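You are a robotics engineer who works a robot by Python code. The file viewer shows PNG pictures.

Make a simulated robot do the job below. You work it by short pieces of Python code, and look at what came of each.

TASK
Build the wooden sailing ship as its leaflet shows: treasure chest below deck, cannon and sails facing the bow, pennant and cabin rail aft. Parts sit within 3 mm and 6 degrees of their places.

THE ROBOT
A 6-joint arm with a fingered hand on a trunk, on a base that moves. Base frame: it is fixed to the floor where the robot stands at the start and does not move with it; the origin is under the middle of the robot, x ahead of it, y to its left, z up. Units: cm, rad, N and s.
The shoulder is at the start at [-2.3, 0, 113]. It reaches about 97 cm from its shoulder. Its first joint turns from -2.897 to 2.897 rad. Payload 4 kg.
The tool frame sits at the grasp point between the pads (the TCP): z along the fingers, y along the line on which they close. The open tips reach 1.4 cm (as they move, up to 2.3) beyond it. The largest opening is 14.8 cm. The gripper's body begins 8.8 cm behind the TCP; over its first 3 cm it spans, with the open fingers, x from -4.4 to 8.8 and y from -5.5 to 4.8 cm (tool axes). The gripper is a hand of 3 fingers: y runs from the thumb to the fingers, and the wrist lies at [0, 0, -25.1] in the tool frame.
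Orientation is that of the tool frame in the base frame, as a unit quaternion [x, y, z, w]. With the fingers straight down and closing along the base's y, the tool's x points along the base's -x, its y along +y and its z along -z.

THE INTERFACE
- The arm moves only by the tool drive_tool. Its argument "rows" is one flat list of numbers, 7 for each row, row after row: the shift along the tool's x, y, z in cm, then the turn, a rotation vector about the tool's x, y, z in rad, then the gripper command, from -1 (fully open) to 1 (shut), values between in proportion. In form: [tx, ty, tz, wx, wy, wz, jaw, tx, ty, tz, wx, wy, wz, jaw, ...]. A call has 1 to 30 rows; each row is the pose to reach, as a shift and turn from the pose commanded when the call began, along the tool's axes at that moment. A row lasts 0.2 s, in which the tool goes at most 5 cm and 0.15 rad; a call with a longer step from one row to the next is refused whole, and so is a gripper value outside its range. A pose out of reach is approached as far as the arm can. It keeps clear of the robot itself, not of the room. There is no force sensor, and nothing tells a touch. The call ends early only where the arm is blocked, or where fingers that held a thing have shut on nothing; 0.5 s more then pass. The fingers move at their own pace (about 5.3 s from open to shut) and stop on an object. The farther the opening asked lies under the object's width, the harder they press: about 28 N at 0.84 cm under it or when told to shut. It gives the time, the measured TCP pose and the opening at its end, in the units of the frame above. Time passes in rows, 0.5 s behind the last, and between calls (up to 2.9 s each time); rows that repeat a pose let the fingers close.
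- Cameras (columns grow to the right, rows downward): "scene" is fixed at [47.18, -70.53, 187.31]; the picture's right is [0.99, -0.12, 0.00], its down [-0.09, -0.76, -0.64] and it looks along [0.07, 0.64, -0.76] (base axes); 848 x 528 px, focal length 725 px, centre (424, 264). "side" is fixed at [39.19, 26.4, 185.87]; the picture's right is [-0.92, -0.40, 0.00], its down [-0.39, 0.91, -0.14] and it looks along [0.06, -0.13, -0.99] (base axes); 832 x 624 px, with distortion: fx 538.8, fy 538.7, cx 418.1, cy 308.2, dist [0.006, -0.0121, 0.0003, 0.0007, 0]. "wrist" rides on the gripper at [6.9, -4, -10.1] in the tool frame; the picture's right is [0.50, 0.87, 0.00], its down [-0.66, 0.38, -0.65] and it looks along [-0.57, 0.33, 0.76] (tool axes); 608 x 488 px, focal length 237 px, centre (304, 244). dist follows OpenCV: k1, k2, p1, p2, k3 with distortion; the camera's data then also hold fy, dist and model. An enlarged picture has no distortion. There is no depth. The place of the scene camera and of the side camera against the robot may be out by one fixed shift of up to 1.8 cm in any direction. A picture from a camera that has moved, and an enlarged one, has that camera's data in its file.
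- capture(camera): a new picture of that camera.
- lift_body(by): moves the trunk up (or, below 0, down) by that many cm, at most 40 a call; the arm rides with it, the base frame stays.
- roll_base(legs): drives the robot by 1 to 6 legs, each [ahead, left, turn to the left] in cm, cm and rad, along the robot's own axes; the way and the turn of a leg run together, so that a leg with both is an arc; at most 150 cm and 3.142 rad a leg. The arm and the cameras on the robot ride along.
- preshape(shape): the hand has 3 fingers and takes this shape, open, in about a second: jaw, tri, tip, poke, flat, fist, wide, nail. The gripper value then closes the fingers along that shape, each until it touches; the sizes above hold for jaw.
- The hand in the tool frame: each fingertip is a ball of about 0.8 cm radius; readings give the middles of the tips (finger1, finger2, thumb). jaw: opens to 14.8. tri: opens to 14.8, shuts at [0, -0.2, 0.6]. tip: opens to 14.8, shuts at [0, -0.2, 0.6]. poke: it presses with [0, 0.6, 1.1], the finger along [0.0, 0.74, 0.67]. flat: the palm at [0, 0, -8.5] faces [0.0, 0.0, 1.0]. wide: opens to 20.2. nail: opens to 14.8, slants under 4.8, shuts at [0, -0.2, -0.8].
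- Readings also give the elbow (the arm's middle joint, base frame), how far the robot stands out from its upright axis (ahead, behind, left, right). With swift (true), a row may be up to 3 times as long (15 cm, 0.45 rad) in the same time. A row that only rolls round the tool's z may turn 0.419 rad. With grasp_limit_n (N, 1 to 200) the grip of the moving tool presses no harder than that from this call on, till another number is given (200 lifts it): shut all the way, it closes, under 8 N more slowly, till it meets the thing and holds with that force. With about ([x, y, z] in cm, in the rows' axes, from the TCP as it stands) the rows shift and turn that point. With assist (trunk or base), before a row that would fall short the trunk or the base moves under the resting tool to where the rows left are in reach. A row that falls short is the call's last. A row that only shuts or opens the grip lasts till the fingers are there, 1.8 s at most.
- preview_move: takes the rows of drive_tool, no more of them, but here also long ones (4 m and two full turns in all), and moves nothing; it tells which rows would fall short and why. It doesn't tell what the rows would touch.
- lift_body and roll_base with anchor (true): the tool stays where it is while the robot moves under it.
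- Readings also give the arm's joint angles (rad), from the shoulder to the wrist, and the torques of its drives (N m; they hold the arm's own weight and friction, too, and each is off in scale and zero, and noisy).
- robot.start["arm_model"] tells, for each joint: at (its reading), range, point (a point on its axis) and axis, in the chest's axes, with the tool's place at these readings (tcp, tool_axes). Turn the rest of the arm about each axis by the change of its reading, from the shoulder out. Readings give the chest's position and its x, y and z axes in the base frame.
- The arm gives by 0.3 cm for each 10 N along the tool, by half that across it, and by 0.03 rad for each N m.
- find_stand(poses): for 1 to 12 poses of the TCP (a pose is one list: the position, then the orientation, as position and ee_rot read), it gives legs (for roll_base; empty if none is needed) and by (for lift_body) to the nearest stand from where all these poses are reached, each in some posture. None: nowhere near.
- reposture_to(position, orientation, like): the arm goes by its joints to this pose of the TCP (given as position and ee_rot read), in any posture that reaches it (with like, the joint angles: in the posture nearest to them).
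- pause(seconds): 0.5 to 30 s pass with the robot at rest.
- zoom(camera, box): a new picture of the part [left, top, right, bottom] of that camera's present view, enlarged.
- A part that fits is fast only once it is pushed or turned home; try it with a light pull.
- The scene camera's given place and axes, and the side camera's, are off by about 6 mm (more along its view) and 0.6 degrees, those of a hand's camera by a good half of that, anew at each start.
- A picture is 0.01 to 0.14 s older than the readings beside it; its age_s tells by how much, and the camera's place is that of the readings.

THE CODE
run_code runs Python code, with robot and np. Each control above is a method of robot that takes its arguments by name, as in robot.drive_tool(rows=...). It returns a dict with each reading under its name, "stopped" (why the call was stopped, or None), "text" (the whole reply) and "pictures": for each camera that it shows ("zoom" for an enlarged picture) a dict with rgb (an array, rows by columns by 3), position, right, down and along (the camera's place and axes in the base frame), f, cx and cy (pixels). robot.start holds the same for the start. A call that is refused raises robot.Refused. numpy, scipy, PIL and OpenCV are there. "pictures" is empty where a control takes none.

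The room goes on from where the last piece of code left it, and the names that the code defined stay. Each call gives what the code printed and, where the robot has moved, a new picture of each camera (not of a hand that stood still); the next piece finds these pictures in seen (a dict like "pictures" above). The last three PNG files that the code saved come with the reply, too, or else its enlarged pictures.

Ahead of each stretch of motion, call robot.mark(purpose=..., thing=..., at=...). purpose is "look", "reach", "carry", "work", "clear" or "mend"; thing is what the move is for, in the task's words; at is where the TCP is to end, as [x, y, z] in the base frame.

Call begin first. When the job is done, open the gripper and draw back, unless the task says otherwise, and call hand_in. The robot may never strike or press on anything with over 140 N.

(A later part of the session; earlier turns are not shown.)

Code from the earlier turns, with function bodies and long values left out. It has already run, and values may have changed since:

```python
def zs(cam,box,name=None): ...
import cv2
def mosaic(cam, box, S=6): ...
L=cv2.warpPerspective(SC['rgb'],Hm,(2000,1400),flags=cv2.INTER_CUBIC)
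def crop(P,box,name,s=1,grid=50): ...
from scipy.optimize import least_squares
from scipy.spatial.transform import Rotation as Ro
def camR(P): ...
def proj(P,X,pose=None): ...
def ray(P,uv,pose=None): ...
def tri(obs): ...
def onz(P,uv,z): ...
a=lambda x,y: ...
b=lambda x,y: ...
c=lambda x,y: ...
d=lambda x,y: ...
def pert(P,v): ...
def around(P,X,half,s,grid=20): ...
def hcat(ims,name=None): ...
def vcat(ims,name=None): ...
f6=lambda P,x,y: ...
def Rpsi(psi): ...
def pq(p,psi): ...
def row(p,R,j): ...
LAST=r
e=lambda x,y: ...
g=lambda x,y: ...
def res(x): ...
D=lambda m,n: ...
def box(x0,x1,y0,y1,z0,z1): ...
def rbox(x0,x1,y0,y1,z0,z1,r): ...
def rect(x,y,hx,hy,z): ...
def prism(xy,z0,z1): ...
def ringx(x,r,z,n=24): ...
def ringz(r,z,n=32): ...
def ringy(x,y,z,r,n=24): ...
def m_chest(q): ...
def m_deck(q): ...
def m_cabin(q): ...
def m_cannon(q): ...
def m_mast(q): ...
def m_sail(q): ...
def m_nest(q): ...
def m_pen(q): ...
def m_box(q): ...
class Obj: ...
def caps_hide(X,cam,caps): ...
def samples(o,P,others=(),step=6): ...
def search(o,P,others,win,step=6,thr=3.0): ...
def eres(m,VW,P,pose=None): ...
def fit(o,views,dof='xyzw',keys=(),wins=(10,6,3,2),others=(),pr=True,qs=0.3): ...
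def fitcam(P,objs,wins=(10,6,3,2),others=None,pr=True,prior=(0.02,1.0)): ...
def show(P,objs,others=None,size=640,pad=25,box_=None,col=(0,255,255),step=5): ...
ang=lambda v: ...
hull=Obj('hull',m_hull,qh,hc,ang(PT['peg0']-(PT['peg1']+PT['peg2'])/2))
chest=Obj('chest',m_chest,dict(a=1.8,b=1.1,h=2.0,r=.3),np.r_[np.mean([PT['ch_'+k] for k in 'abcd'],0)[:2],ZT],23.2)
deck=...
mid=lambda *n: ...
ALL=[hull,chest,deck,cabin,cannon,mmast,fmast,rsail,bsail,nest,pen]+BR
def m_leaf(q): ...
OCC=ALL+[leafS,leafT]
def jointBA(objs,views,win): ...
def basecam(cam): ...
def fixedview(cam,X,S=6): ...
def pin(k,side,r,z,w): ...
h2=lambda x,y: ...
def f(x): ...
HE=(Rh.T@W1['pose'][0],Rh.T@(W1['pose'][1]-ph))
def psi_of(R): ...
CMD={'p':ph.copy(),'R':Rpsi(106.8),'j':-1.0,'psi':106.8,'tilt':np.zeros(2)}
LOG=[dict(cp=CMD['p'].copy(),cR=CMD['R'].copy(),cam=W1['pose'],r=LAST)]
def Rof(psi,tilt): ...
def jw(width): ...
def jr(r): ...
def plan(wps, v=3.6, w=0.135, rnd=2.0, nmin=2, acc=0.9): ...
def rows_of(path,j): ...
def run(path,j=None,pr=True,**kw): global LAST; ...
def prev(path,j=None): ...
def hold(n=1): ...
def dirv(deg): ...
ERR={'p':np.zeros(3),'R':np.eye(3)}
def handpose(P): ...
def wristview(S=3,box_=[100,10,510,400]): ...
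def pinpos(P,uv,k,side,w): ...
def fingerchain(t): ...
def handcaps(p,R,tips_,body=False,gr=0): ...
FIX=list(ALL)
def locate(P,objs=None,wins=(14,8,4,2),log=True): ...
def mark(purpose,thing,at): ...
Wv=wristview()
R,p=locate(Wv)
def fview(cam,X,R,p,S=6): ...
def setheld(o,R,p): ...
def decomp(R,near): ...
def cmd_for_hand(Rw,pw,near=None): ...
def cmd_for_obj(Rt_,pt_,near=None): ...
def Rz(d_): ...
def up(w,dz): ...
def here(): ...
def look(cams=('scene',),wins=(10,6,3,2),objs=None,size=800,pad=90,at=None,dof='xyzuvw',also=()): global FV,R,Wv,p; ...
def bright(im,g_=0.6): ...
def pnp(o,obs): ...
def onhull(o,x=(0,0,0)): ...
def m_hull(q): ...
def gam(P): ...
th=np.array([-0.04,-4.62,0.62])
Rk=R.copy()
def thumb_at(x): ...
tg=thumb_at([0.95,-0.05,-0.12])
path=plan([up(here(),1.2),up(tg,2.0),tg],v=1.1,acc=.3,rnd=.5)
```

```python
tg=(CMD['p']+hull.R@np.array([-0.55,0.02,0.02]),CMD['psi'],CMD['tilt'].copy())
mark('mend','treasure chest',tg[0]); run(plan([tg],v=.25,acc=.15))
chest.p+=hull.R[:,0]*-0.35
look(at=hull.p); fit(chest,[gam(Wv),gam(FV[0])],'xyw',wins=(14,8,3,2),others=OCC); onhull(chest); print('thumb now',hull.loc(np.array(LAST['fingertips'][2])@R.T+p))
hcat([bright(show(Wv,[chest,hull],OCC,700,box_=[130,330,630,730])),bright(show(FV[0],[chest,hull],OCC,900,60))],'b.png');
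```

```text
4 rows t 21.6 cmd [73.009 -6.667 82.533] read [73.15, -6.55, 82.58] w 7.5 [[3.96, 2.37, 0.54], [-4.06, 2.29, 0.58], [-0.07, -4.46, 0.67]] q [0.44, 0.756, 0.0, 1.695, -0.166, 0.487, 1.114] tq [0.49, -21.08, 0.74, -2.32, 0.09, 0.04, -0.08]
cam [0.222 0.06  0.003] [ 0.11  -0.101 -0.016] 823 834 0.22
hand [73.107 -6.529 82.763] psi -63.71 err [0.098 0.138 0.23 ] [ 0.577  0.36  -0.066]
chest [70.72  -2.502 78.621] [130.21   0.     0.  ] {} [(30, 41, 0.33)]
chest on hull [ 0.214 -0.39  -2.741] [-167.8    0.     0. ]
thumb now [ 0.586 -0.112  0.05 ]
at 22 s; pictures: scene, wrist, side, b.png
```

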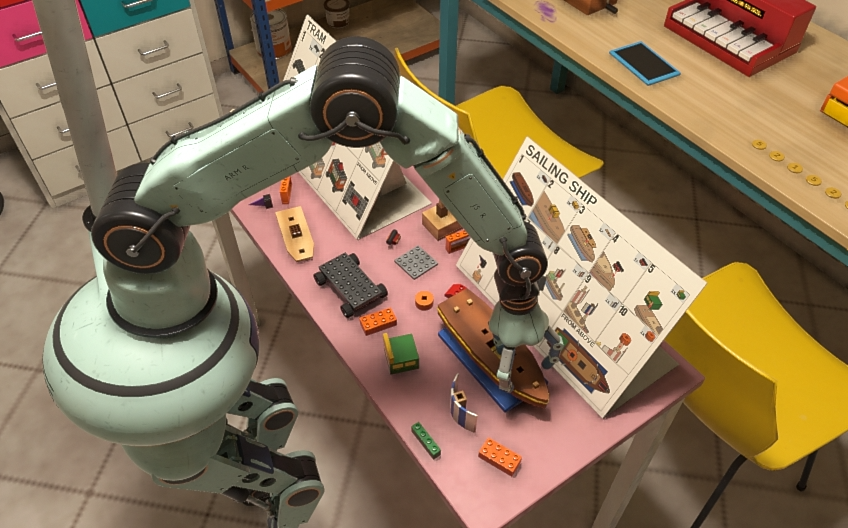

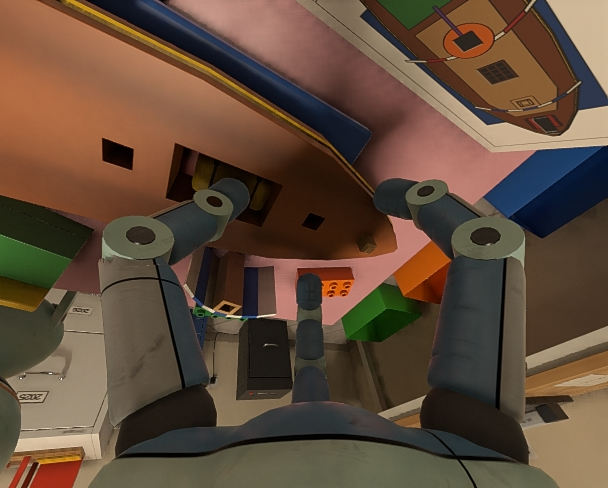

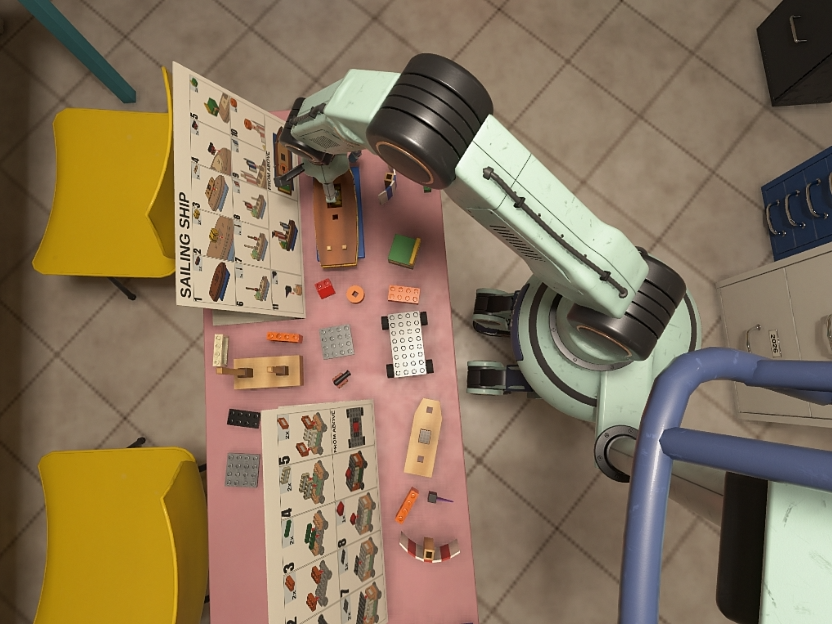

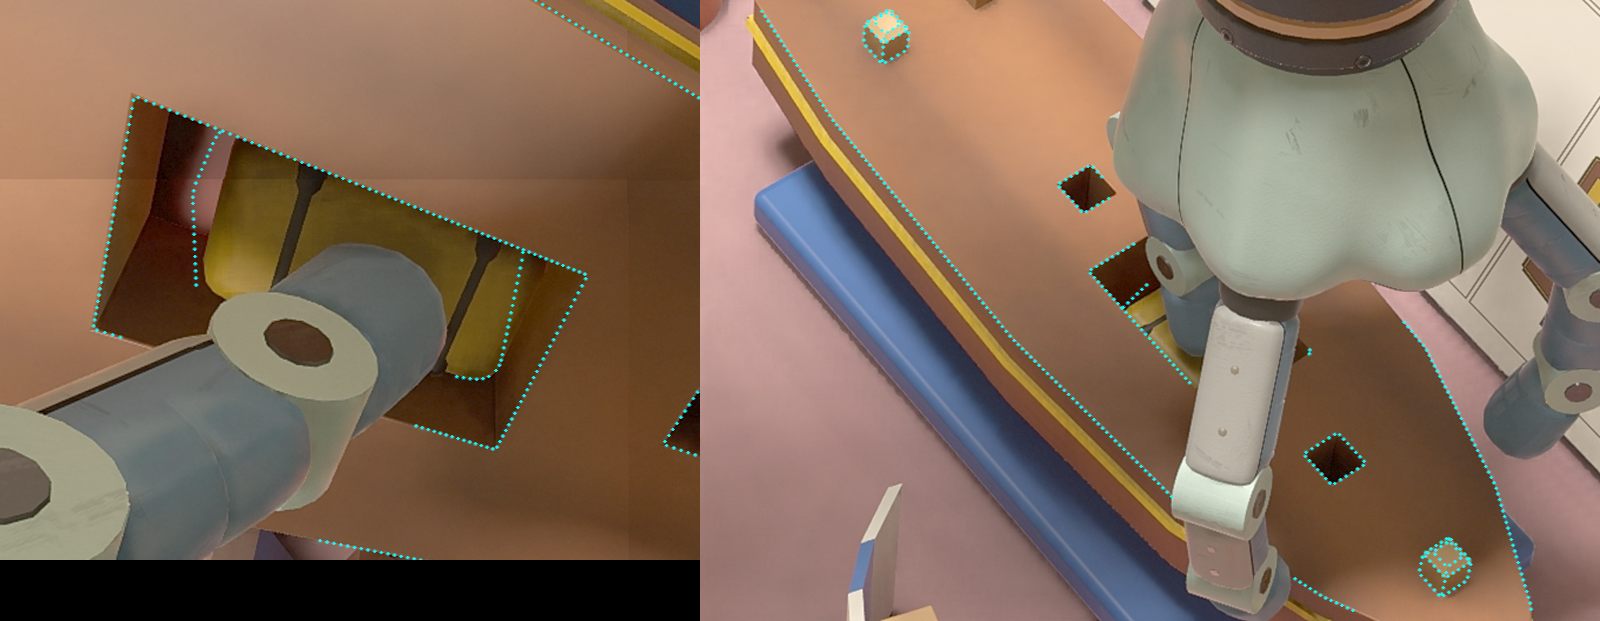

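```python
def score(o,views):
    sc=0;N=0
    for P in views:
        m=search(o,P,OCC,2)
        if m is None: continue
        N+=m['N']
        if len(m['I']): sc+=np.sum(m['w']*np.exp(-.5*(eres(m,o.w(o.V),P)/m['w']/0.7)**2))
    return sc/(N+5)
def fitms(o,views,dof='xyzuvw',sp=.2,sr=3,n=24,wins=(10,6,3,2),seed=0):
    rg=np.random.default_rng(seed); R0_,p0_=o.R.copy(),o.p.copy(); best=[]; mk=np.array([ch in dof for ch in 'xyzuvw'])
    for i in range(n):
        v=rg.normal(size=6)*([sp]*3+[np.radians(sr)]*3)*mk*(i>0)
        o.R=Ro.from_rotvec(v[3:]).as_matrix()@R0_; o.p=p0_+v[:3]
        try: fit(o,views,dof,wins=wins if i else (4,3,2),others=OCC,pr=False)
        except Exception as ex: continue
        best.append((score(o,views),o.R.copy(),o.p.copy()))
    best.sort(key=lambda b_:-b_[0]); _,o.R,o.p=best[0]; print('scores',np.round([b_[0] for b_ in best[:8]],2))
    fit(o,views,dof,wins=(2,),others=OCC)
chest.R=hull.R@Rz(180); chest.p=hull.w([.35,-.05,-2.741])
fitms(chest,[Wv,FV[0]],'xyw'); onhull(chest)
hcat([bright(show(Wv,[chest,hull],OCC,700,box_=[130,330,630,730]))],'b.png');
```

```text
scores [0.7  0.7  0.7  0.7  0.7  0.7  0.7  0.69]
chest [71.111 -2.459 78.621] [117.59   0.     0.  ] {} [(40, 40, 0.16), (5, 5, 0.18)]
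chest on hull [ 0.359 -0.025 -2.741] [179.58   0.     0.  ]
at 22 s; pictures: b.png
```

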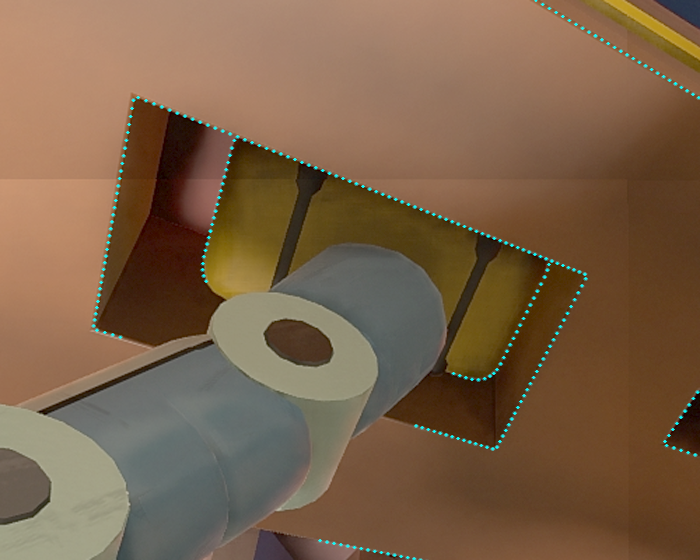

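```python
tg=(CMD['p']+hull.R@np.array([-0.45,0.0,0.0]),CMD['psi'],CMD['tilt'].copy())
mark('mend','treasure chest',tg[0]); run(plan([tg],v=.25,acc=.15))
chest.p+=hull.R[:,0]*-0.25
look(at=hull.p); fitms(chest,[gam(Wv),gam(FV[0])],'xyw'); onhull(chest); print('thumb now',hull.loc(np.array(LAST['fingertips'][2])@R.T+p))
hcat([bright(show(Wv,[chest,hull],OCC,700,box_=[130,330,630,730])),bright(show(FV[0],[chest,hull],OCC,900,60))],'b.png');
```

```text
4 rows t 23.2 cmd [72.798 -6.27  82.533] read [72.98, -6.19, 82.58] w 7.64 [[3.96, 2.37, 0.54], [-4.06, 2.29, 0.58], [0.04, -4.58, 0.64]] q [0.433, 0.75, 0.0, 1.703, -0.166, 0.485, 1.121] tq [0.3, -21.08, 0.66, -1.88, -0.01, 0.01, -0.07]
cam [0.001 0.021 0.03 ] [0.033 0.016 0.012] 827 834 0.23
hand [72.93  -6.117 82.776] psi -63.68 err [0.132 0.153 0.242] [ 0.578  0.381 -0.036]
scores [0.73 0.73 0.73 0.73 0.73 0.73 0.33 0.32]
chest [71.067 -2.395 78.621] [118.19   0.     0.  ] {} [(38, 38, 0.12), (6, 6, 0.18)]
chest on hull [ 0.282 -0.033 -2.741] [-179.82    0.      0.  ]
thumb now [0.02  0.036 0.075]
at 23 s; pictures: scene, wrist, side, b.png
```

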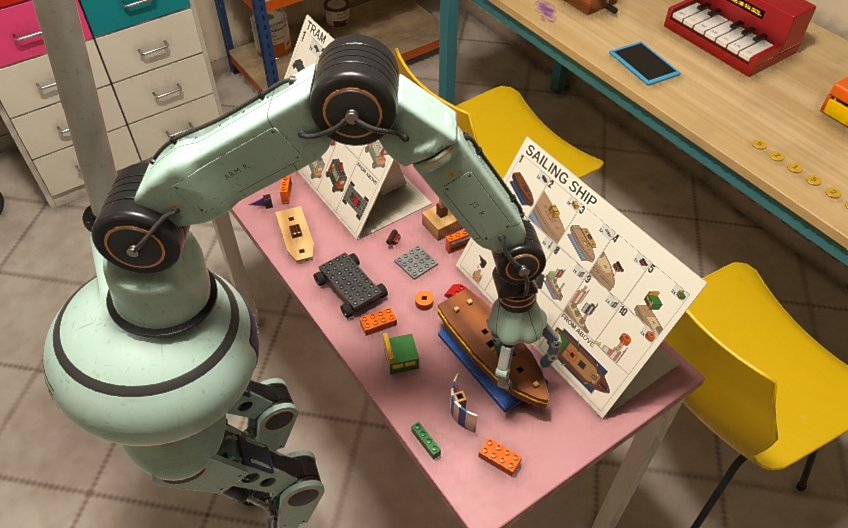

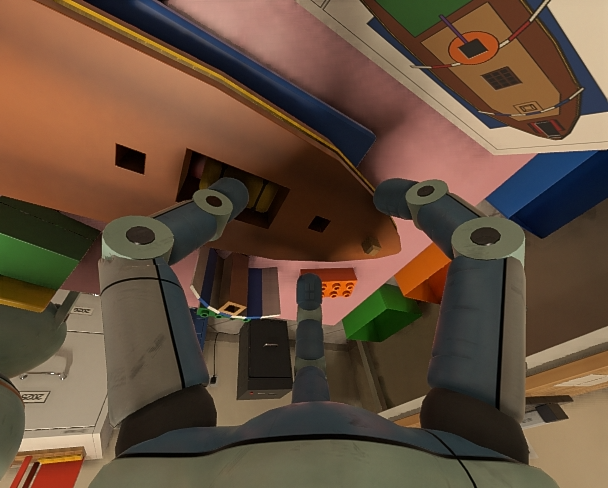

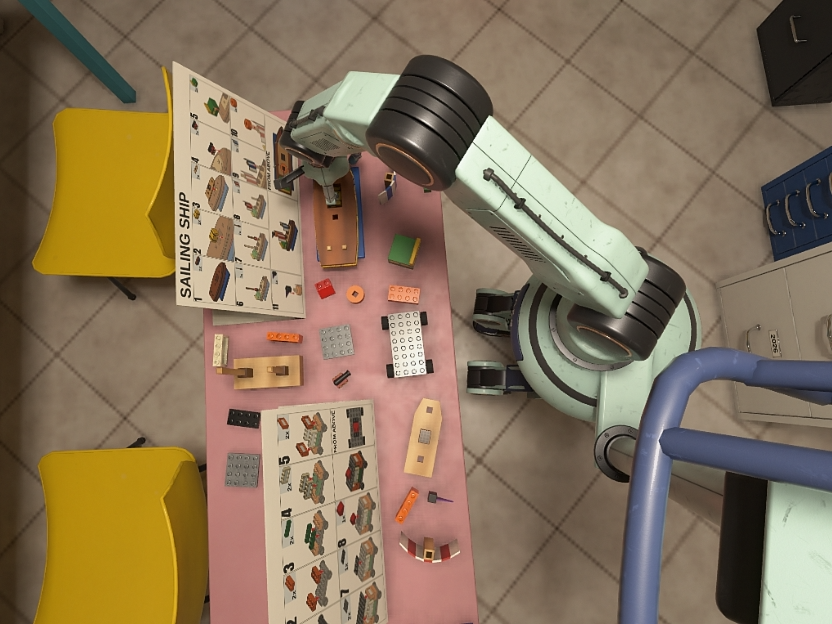

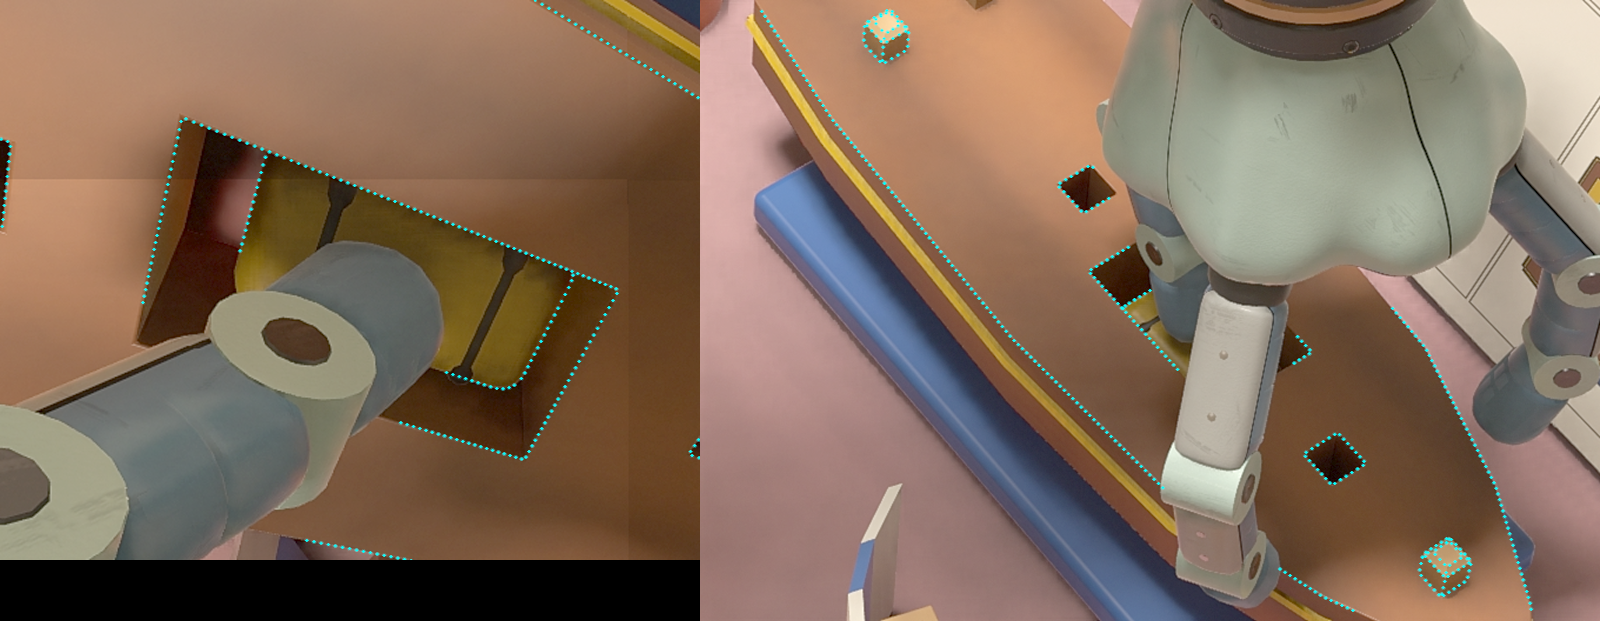

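```python
tg=(CMD['p']+hull.R@np.array([-1.0,0.0,0.0]),CMD['psi'],CMD['tilt'].copy())
mark('mend','treasure chest',tg[0]); run(plan([tg],v=.3,acc=.2))
chest.p+=hull.R[:,0]*-0.2
look(at=hull.p); fitms(chest,[gam(Wv),gam(FV[0])],'xyw'); onhull(chest); print('thumb now',hull.loc(np.array(LAST['fingertips'][2])@R.T+p))
hcat([bright(show(Wv,[chest,hull],OCC,700,box_=[130,330,730,730])),bright(show(FV[0],[chest,hull],OCC,900,60))],'b.png');
```

```text
5 rows t 24.6 cmd [72.328 -5.387 82.533] read [72.76, -5.15, 82.67] w 7.72 [[3.96, 2.37, 0.54], [-4.06, 2.29, 0.58], [-0.04, -4.61, 0.56]] q [0.417, 0.74, 0.0, 1.728, -0.182, 0.473, 1.152] tq [-0.01, -21.2, 0.8, -2.29, 0.08, -0.03, -0.09]
cam [-0.083 -0.064 -0.021] [ 0.02   0.061 -0.001] 822 869 0.21
hand [72.488 -5.185 82.783] psi -63.71 err [0.16  0.202 0.25 ] [ 0.495  0.317 -0.057]
scores [0.7  0.7  0.69 0.69 0.69 0.69 0.69 0.69]
chest [71.025 -2.275 78.621] [118.01   0.     0.  ] {} [(39, 41, 0.27), (8, 9, 0.29)]
chest on hull [ 0.157 -0.014 -2.741] [-180.    0.    0.]
thumb now [-1.053  0.006  0.149]
at 25 s; pictures: scene, wrist, side, b.png
```

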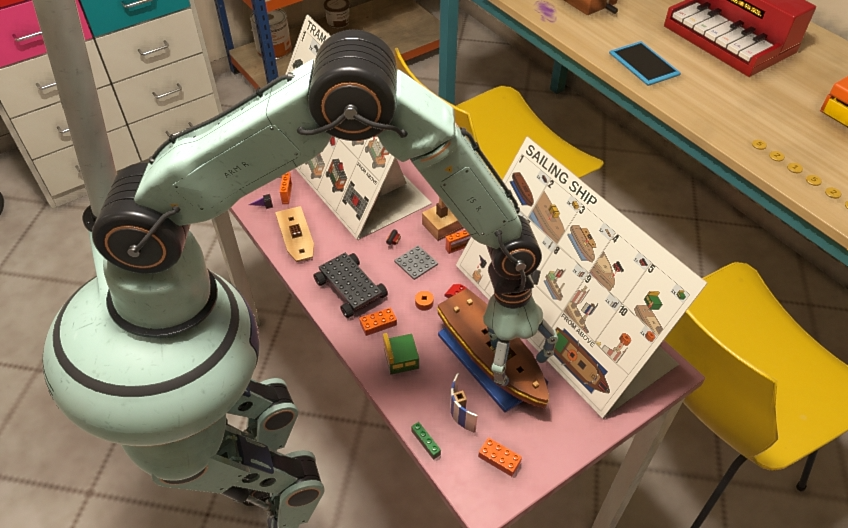

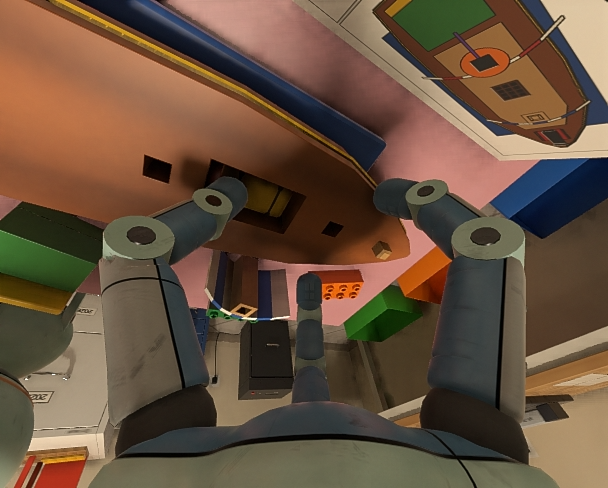

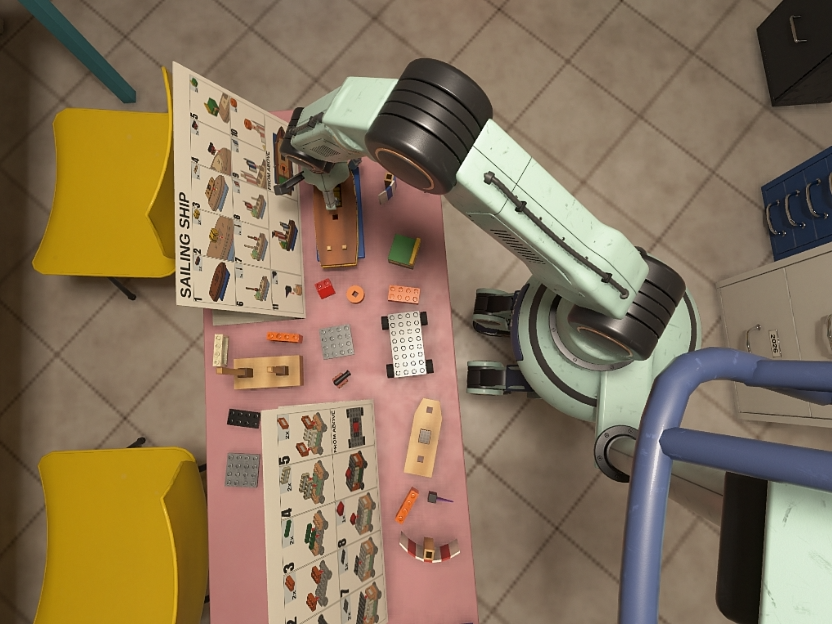

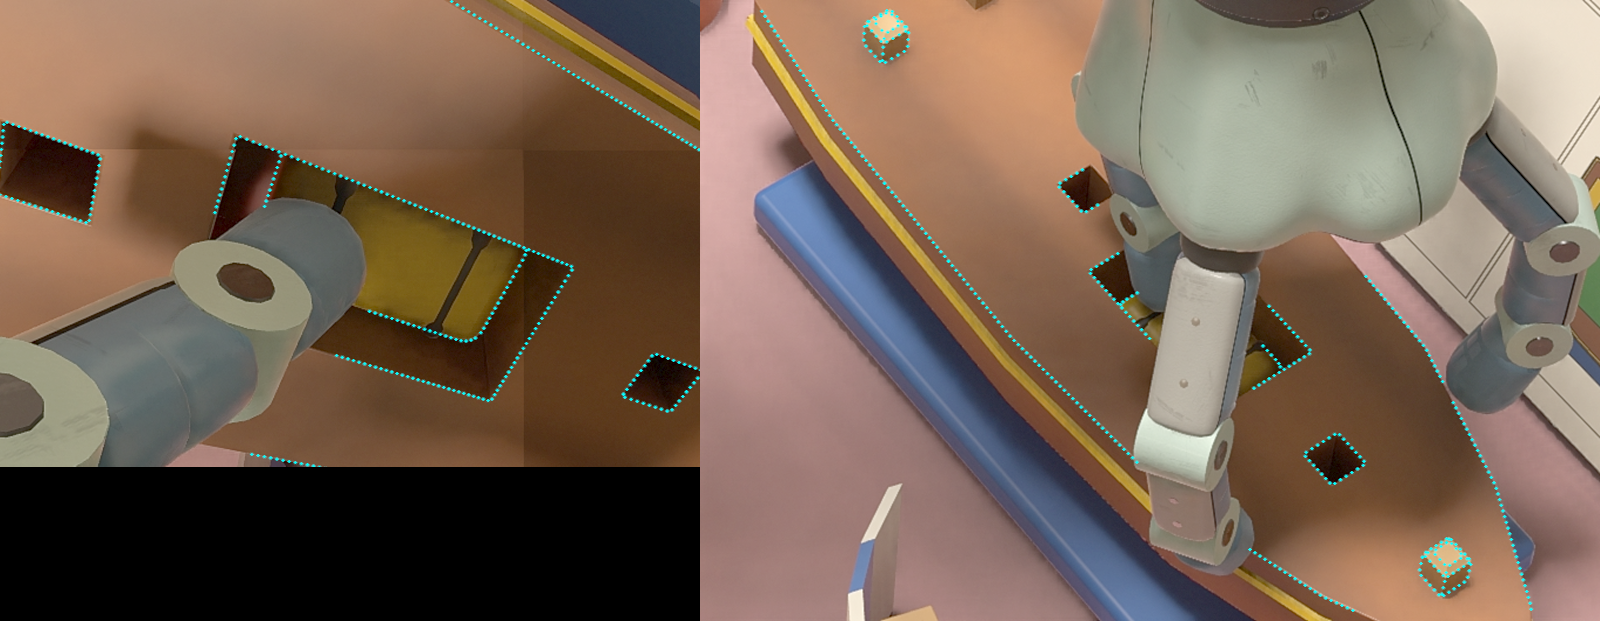

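```python
def go(wps,purpose,thing,j=None,v=3.2,acc=.7,rnd=1.5,w=0.135,**kw):
    path=plan(wps,v=v,acc=acc,rnd=rnd,w=w); t=robot.preview_move(rows=rows_of(path,j)[0])['text']
    assert t.startswith('every row'),t
    mark(purpose,thing,path[-1,:3]); return run(path,j,**kw)
Z2=np.zeros(2)
ERR['p']=np.array([.1,.15,.06]); ERR['R']=Ro.from_rotvec(np.radians([.3,.1,0])).as_matrix()
FIX.append(chest)
psi=deck.ypr()[0]+90
G=deck.w([deck.q['xk'],0,0])+0.367*dirv(psi); G[2]=77.87
tg=cmd_for_hand(Rpsi(psi),G,psi)
h0=here()
go([up(h0,4),(h0[0]+[-5,5,6],h0[1]+12,h0[2]*.7),(tg[0]+[3,-3,8],tg[1]-6,tg[2]),up(tg,2.5)],'reach','deck',jr(3.0))
look(at=G)
```

```text
24 rows t 30.5 cmd [35.298 34.514 80.31 ] read [35.48, 34.71, 80.26] w 4.33 [[2.65, 1.48, 0.57], [-2.58, 1.47, 0.62], [-0.05, -2.99, 0.55]] q [-0.756, 0.606, 0.0, 2.34, -0.714, 0.143, 1.534] tq [-0.77, -18.71, 0.43, -1.01, -0.03, -0.08, -0.09]
cam [-0.632  0.195 -0.064] [-0.069  0.059 -0.042] 742 802 0.34
hand [35.288 34.605 80.374] psi 12.67 err [-0.01   0.091  0.064] [-0.332  0.294 -0.065]
at 30 s; pictures: scene, wrist, side, b.png
```

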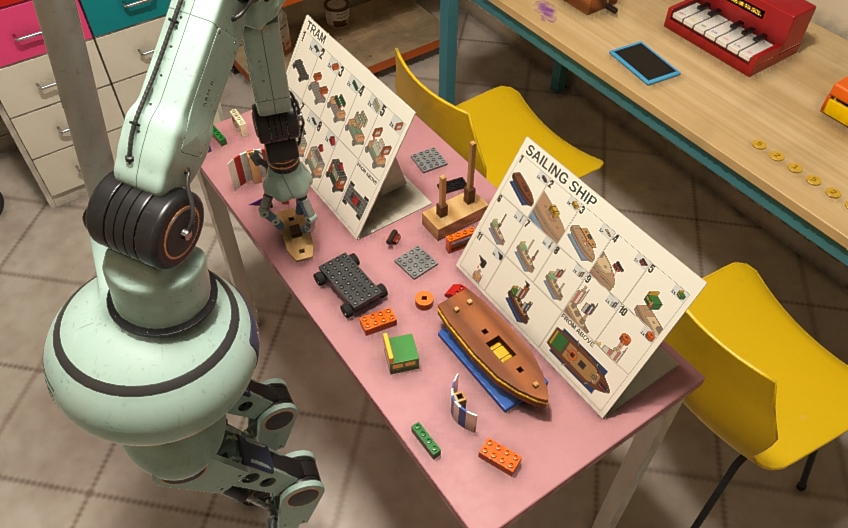

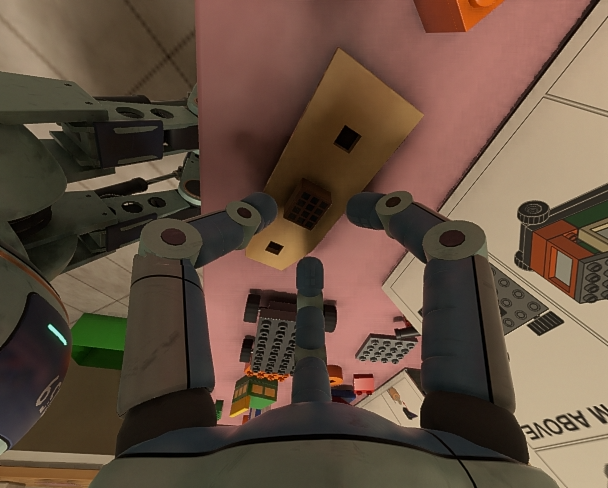

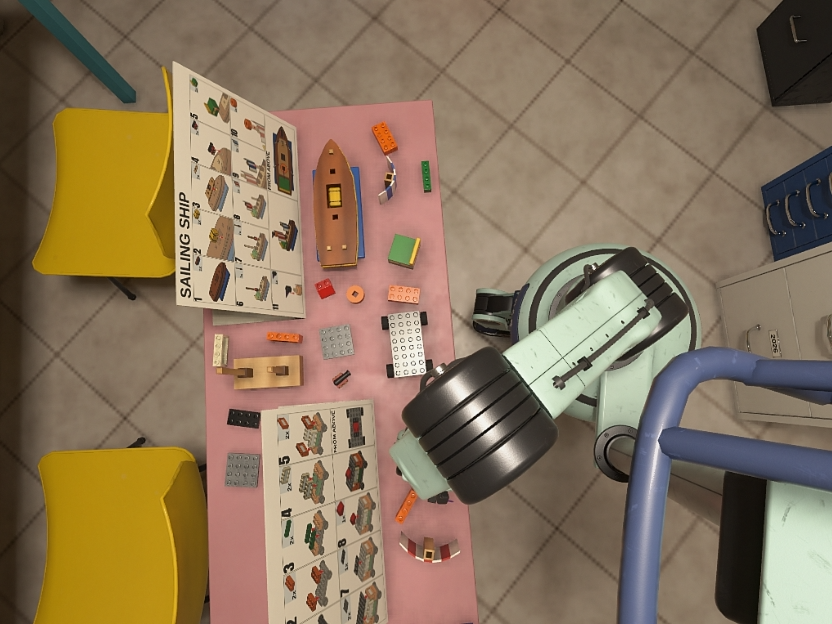

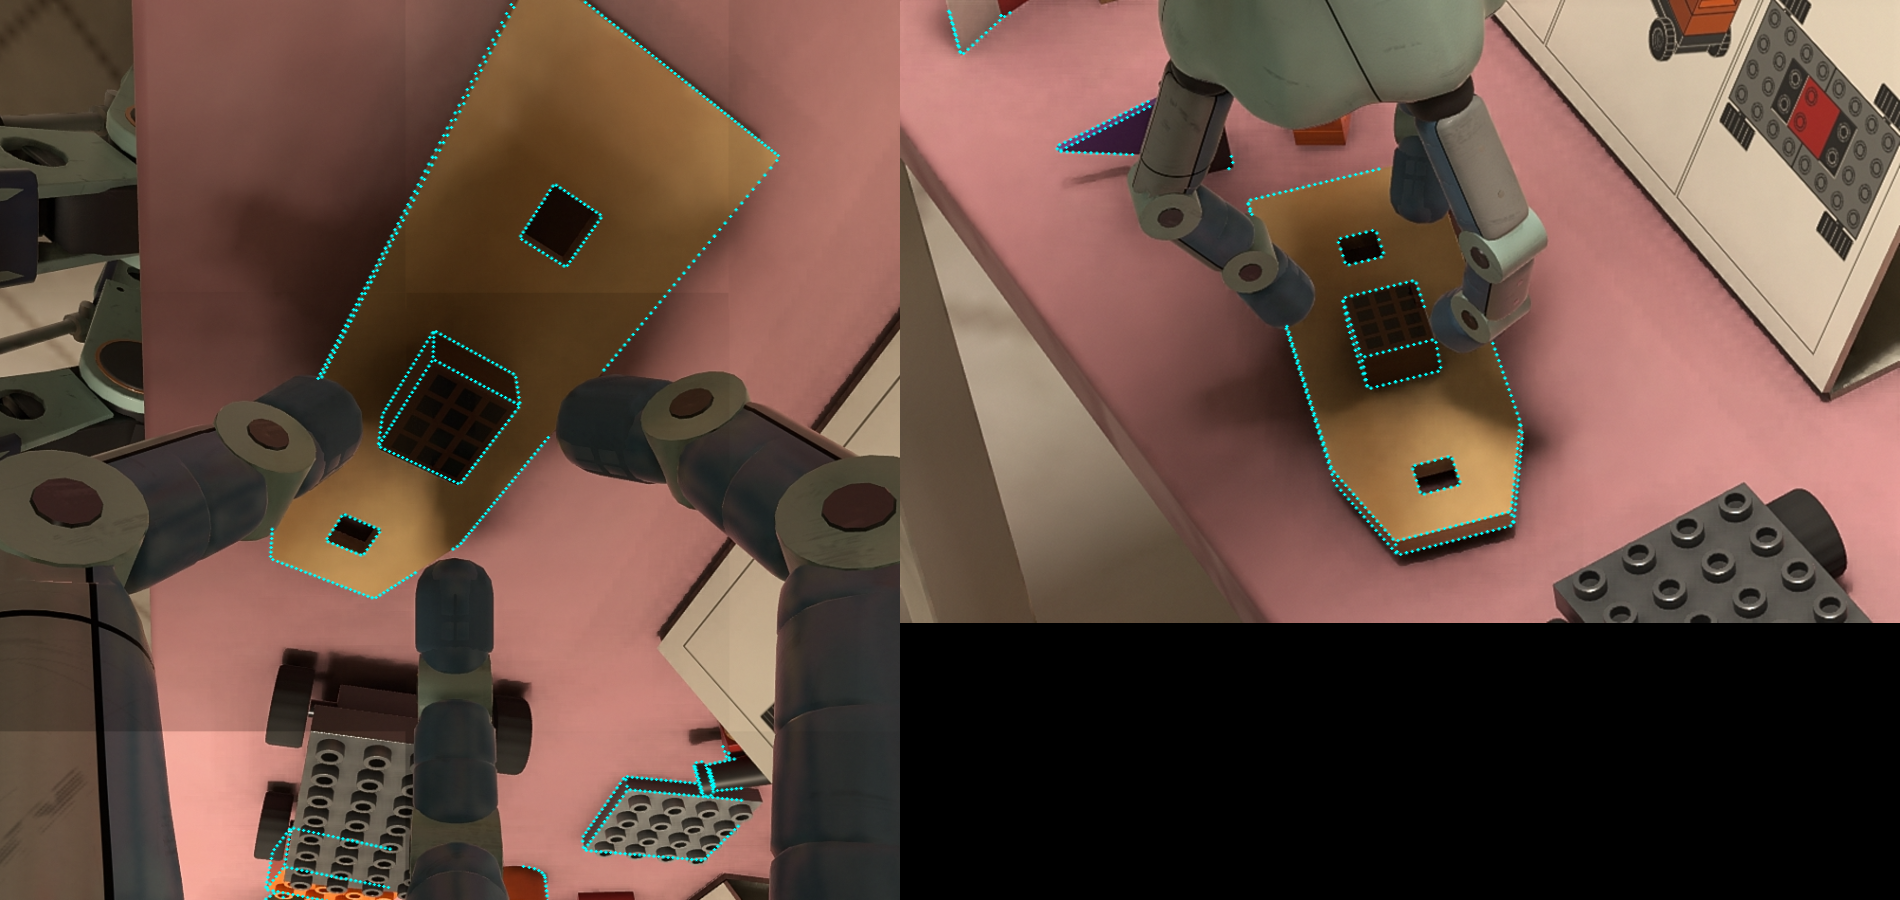

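```python
def check(o,dof='xyw',wins=(5,3,2),cams=('scene','side'),ms=False,name='c.png'):
    global CV
    CV=[fview(c_,o.w(o.V.mean(0)),R,p) for c_ in cams]
    (fitms(o,CV,dof) if ms else fit(o,CV,dof,wins=wins,others=OCC)); onhull(o)
    if name: hcat([show(P,ALL,OCC,950,box_=[0,0,848,624]) for P in CV],name)
hp=hull.p.copy(); check(hull,name=None); print(hull.p-hp); check(chest)
HE0=(HE[0].copy(),HE[1].copy())
def calib(ids):
    def f(x):
        RT=Ro.from_rotvec(x[:3]).as_matrix(); Re=Ro.from_rotvec([x[6],x[7],0]).as_matrix(); he=(Re@HE0[0],Re@HE0[1]+[x[8],x[9],0]); r=[]
        for i in ids:
            l=LOG[i]; Rm=l['cam'][0]@he[0].T; pm=l['cam'][1]-Rm@he[1]
            r+=list((pm-(RT@(l['cp']-hull.p)+hull.p+x[3:6]))/.08)+list(Ro.from_matrix(Rm@(RT@l['cR']).T).as_rotvec()/.003)
        return np.array(r)
    s=least_squares(f,np.zeros(10)); print(np.degrees(s.x[:3]),s.x[3:6],np.degrees(s.x[6:8]),s.x[8:]); print(np.round(s.fun.reshape(-1,6),1)); return s.x
print(len(LOG),[ (i,np.round(l['cp'],1)) for i,l in enumerate(LOG)])
x=calib([0,1,2,4,5,len(LOG)-1])
```

```text
hull [70.963 -2.135 81.362] [-62.   0.   0.] {} [(431, 431, 0.11), (408, 420, 0.25)]
hull on hull [0. 0. 0.] [0. 0. 0.]
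[-0.001 -0.004  0.   ]
chest [71.    -2.301 78.621] [117.93   0.     0.  ] {} [(32, 32, 0.76), (53, 53, 0.39)]
chest on hull [ 0.165 -0.046 -2.741] [179.93   0.     0.  ]
12 [(0, array([ 60.3,  -5.6, 107.5])), (1, array([ 78.5, -16.9,  83.5])), (2, array([ 78.4, -17. ,  77. ])), (3, array([ 78.4, -17. ,  77. ])), (4, array([70.4, -1.3, 84. ])), (5, array([70.3, -1.1, 82.7])), (6, array([70.4, -1.2, 82.9])), (7, array([73.2, -7.2, 82.5])), (8, array([73. , -6.7, 82.5])), (9, array([72.8, -6.3, 82.5])), (10, array([72.3, -5.4, 82.5])), (11, array([35.3, 34.5, 80.3]))]
[ 0.01   0.044 -0.026] [0.073 0.112 0.044] [ 0.303 -0.121] [ 0.05 -0.09]
[[-0.9 -0.1 -0.6 -0.6  0.1 -0.3]
 [-0.8  0.9  0.5 -0.1  1.1  0.3]
 [ 0.8  0.1 -0.6 -0.1  0.9  1.2]
 [ 1.  -0.3  0.3  1.4 -0.9 -1.7]
 [-0.2  0.3  0.6  0.5  0.3 -0.6]
 [ 0.  -0.8 -0.2 -0.9 -0.1 -0.2]]
at 30 s; pictures: c.png
```

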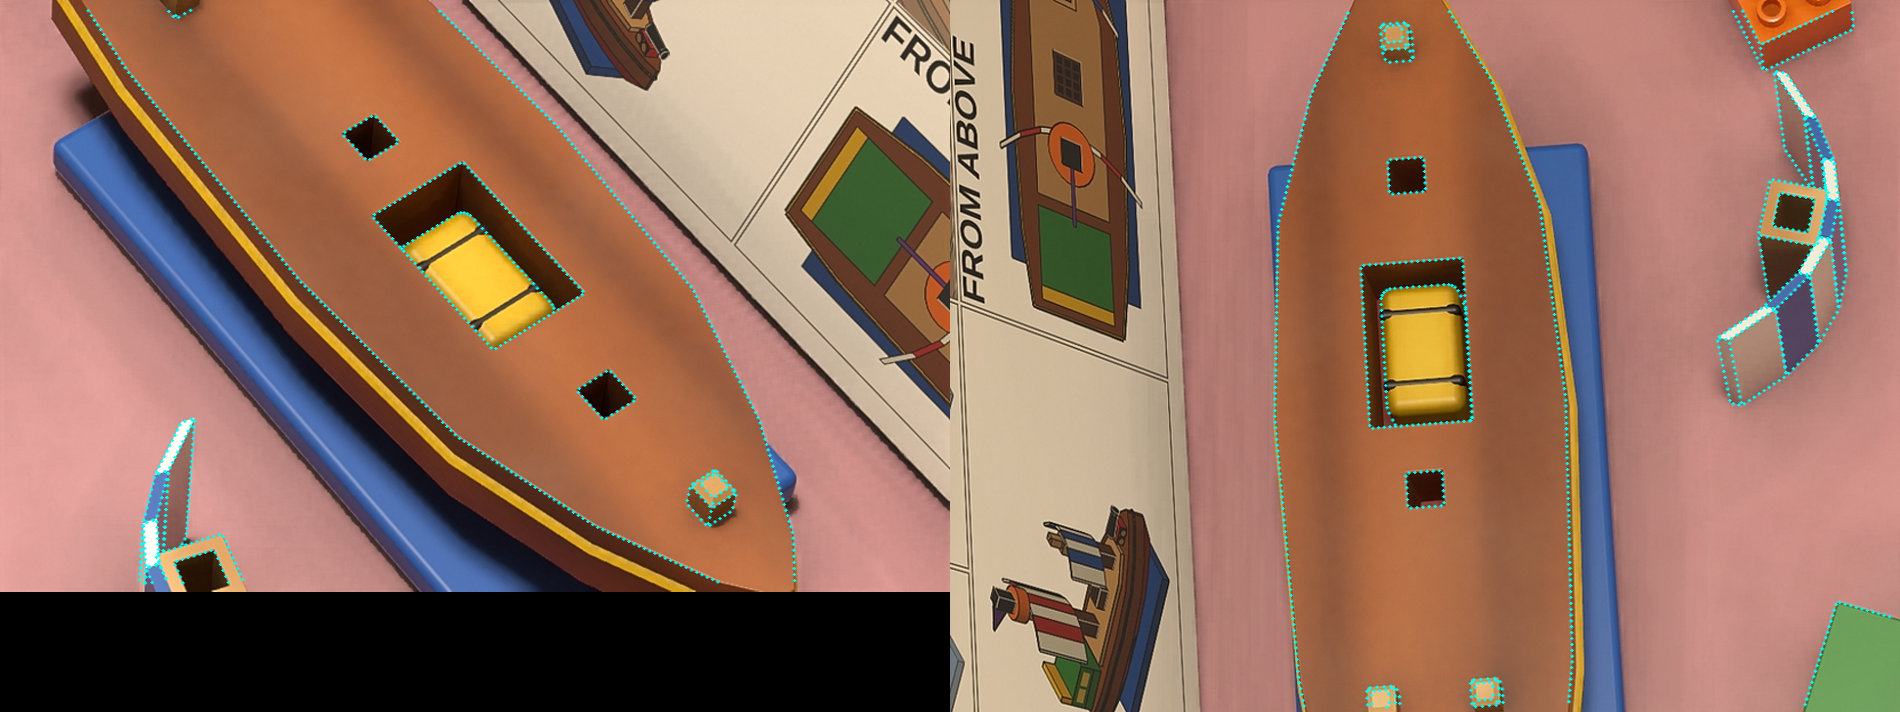

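```python
Re=Ro.from_rotvec([x[6],x[7],0]).as_matrix(); HE=(Re@HE0[0],Re@HE0[1]+[x[8]*.5,x[9]*.5,0])
def reset_err(): ERR['p']=np.array([.07,.11,.045]); ERR['R']=np.eye(3)
R,p=locate(Wv,log=False,wins=(2,))
G[2]=77.88
tg=cmd_for_hand(Rpsi(psi),G,psi); tg=(tg[0],tg[1],Z2*0+ (tg[2]))
go([tg],'reach','deck',v=1,acc=.35)
look(at=G); print('knob in tool',R.T@(deck.w([deck.q['xk'],0,1.18])-p))
```

```text
cam [-0.003  0.004 -0.001] [0.001 0.    0.001] 723 796 0.34
hand [35.338 34.591 80.375] psi 12.68 err [0.04  0.076 0.065] [-0.151  0.029 -0.064]
6 rows t 32.0 cmd [35.358 34.588 77.815] read [35.48, 34.58, 77.81] w 4.36 [[2.65, 1.48, 0.57], [-2.58, 1.47, 0.62], [-0.05, -2.99, 0.55]] q [-0.747, 0.681, 0.0, 2.328, -1.171, 0.098, 1.984] tq [-1.13, -17.99, 0.52, -0.43, -0.01, 0.01, -0.15]
cam [ 0.148 -0.145 -0.022] [-0.138 -0.101 -0.001] 645 719 0.36
hand [35.283 34.587 77.879] psi 12.72 err [-0.075 -0.001  0.065] [-0.002 -0.115 -0.086]
knob in tool [ 0.047 -0.243  1.504]
at 32 s; pictures: scene, wrist, side, b.png
```

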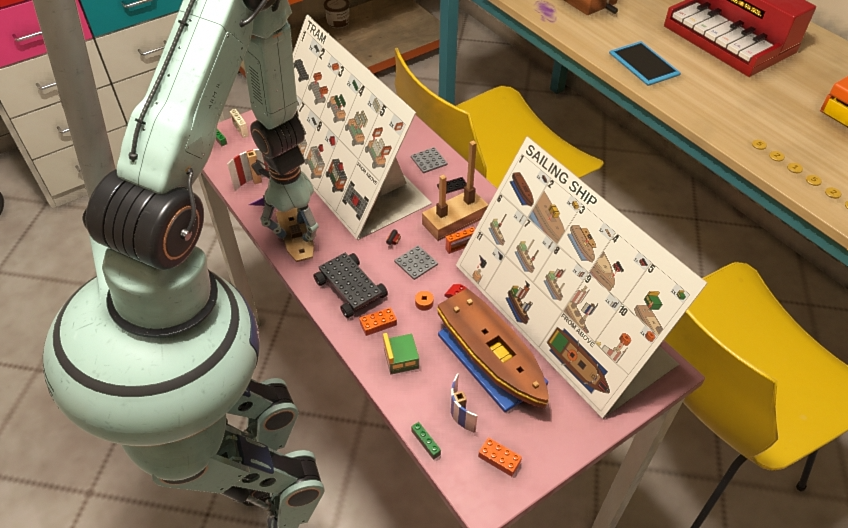

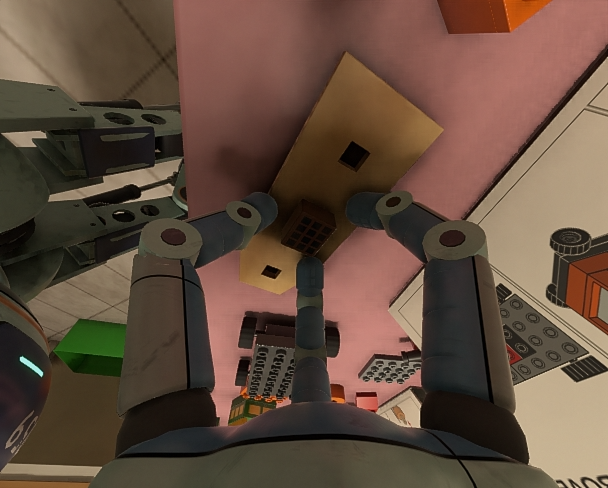

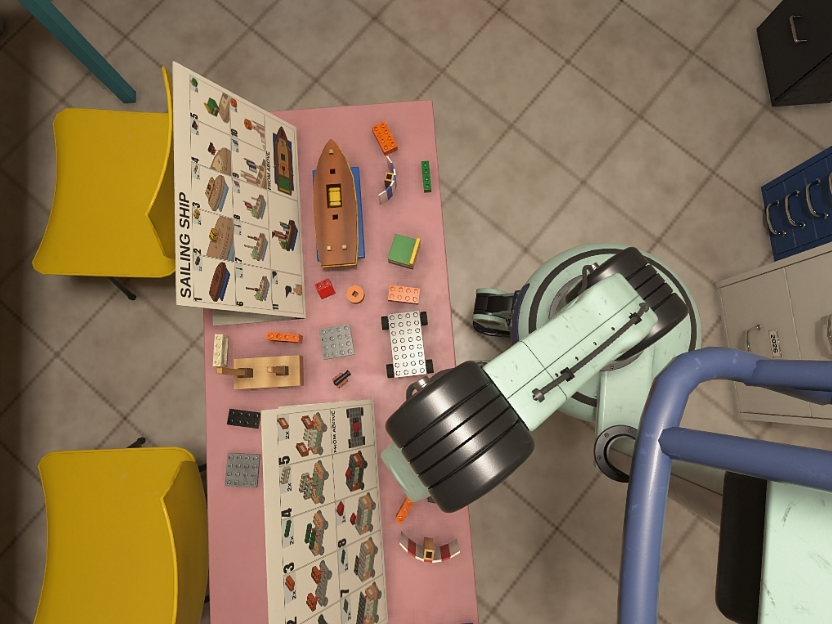

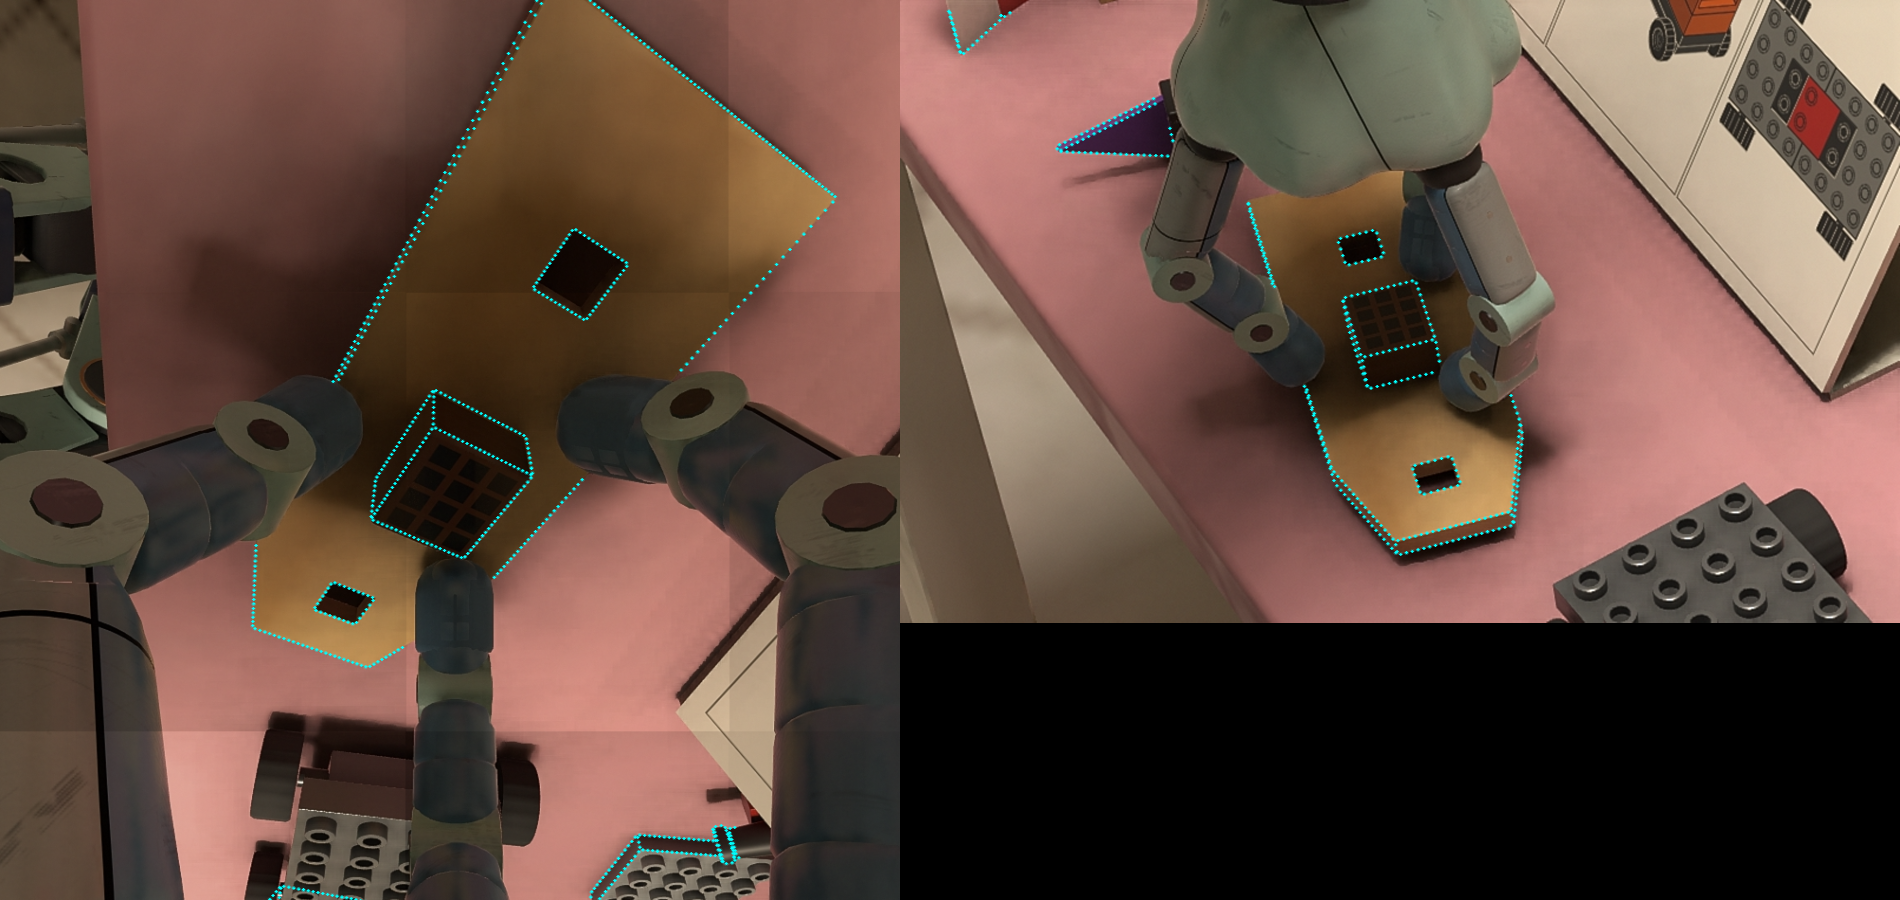

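```python
def grip(o,width,N,n=2):
    setheld(o,R,p)
    if o in FIX: FIX.remove(o)
    return run(hold(n),jw(width),grasp_limit_n=N)
def tipsin(o): print('tips in',o.name,o.loc(np.array(LAST['fingertips'])@R.T+p).round(2).tolist())
grip(deck,2.0,9)
Wv=wristview(); FV=[fview('scene',G,R,p)]
fitms(deck,[Wv]+FV,'xyzuvw',n=8,sp=.1,sr=2); setheld(deck,R,p); tipsin(deck)
hcat([show(Wv,ALL,OCC,900,box_=[150,150,1100,1100])]+[show(P,ALL,OCC,1000,box_=[0,0,848,624]) for P in FV],'b.png');
```

```text
in hand [-0.353 -0.246  2.683] [-89.98  -0.11  -0.17]
2 rows t 32.9 cmd [35.358 34.588 77.815] read [35.49, 34.57, 77.76] w 2.71 [[1.79, 1.01, 0.5], [-1.78, 1.01, 0.45], [-0.01, -2.03, 0.49]] q [-0.747, 0.682, 0.0, 2.328, -1.173, 0.098, 1.986] tq [-1.38, -18.74, 0.88, -0.5, 0.02, -0.05, -0.15]
scores [0.59 0.59 0.59 0.59 0.59 0.59 0.59 0.59]
deck [35.035 34.196 75.25 ] [-77.27   0.22  -0.13] {} [(380, 404, 0.33), (185, 203, 0.72)]
in hand [-0.332 -0.336  2.628] [-89.99   0.11  -0.3 ]
tips in deck [[-2.13, 1.33, 2.13], [1.44, 1.33, 2.19], [-0.33, -1.71, 2.13]]
at 33 s; pictures: scene, wrist, side, b.png
```

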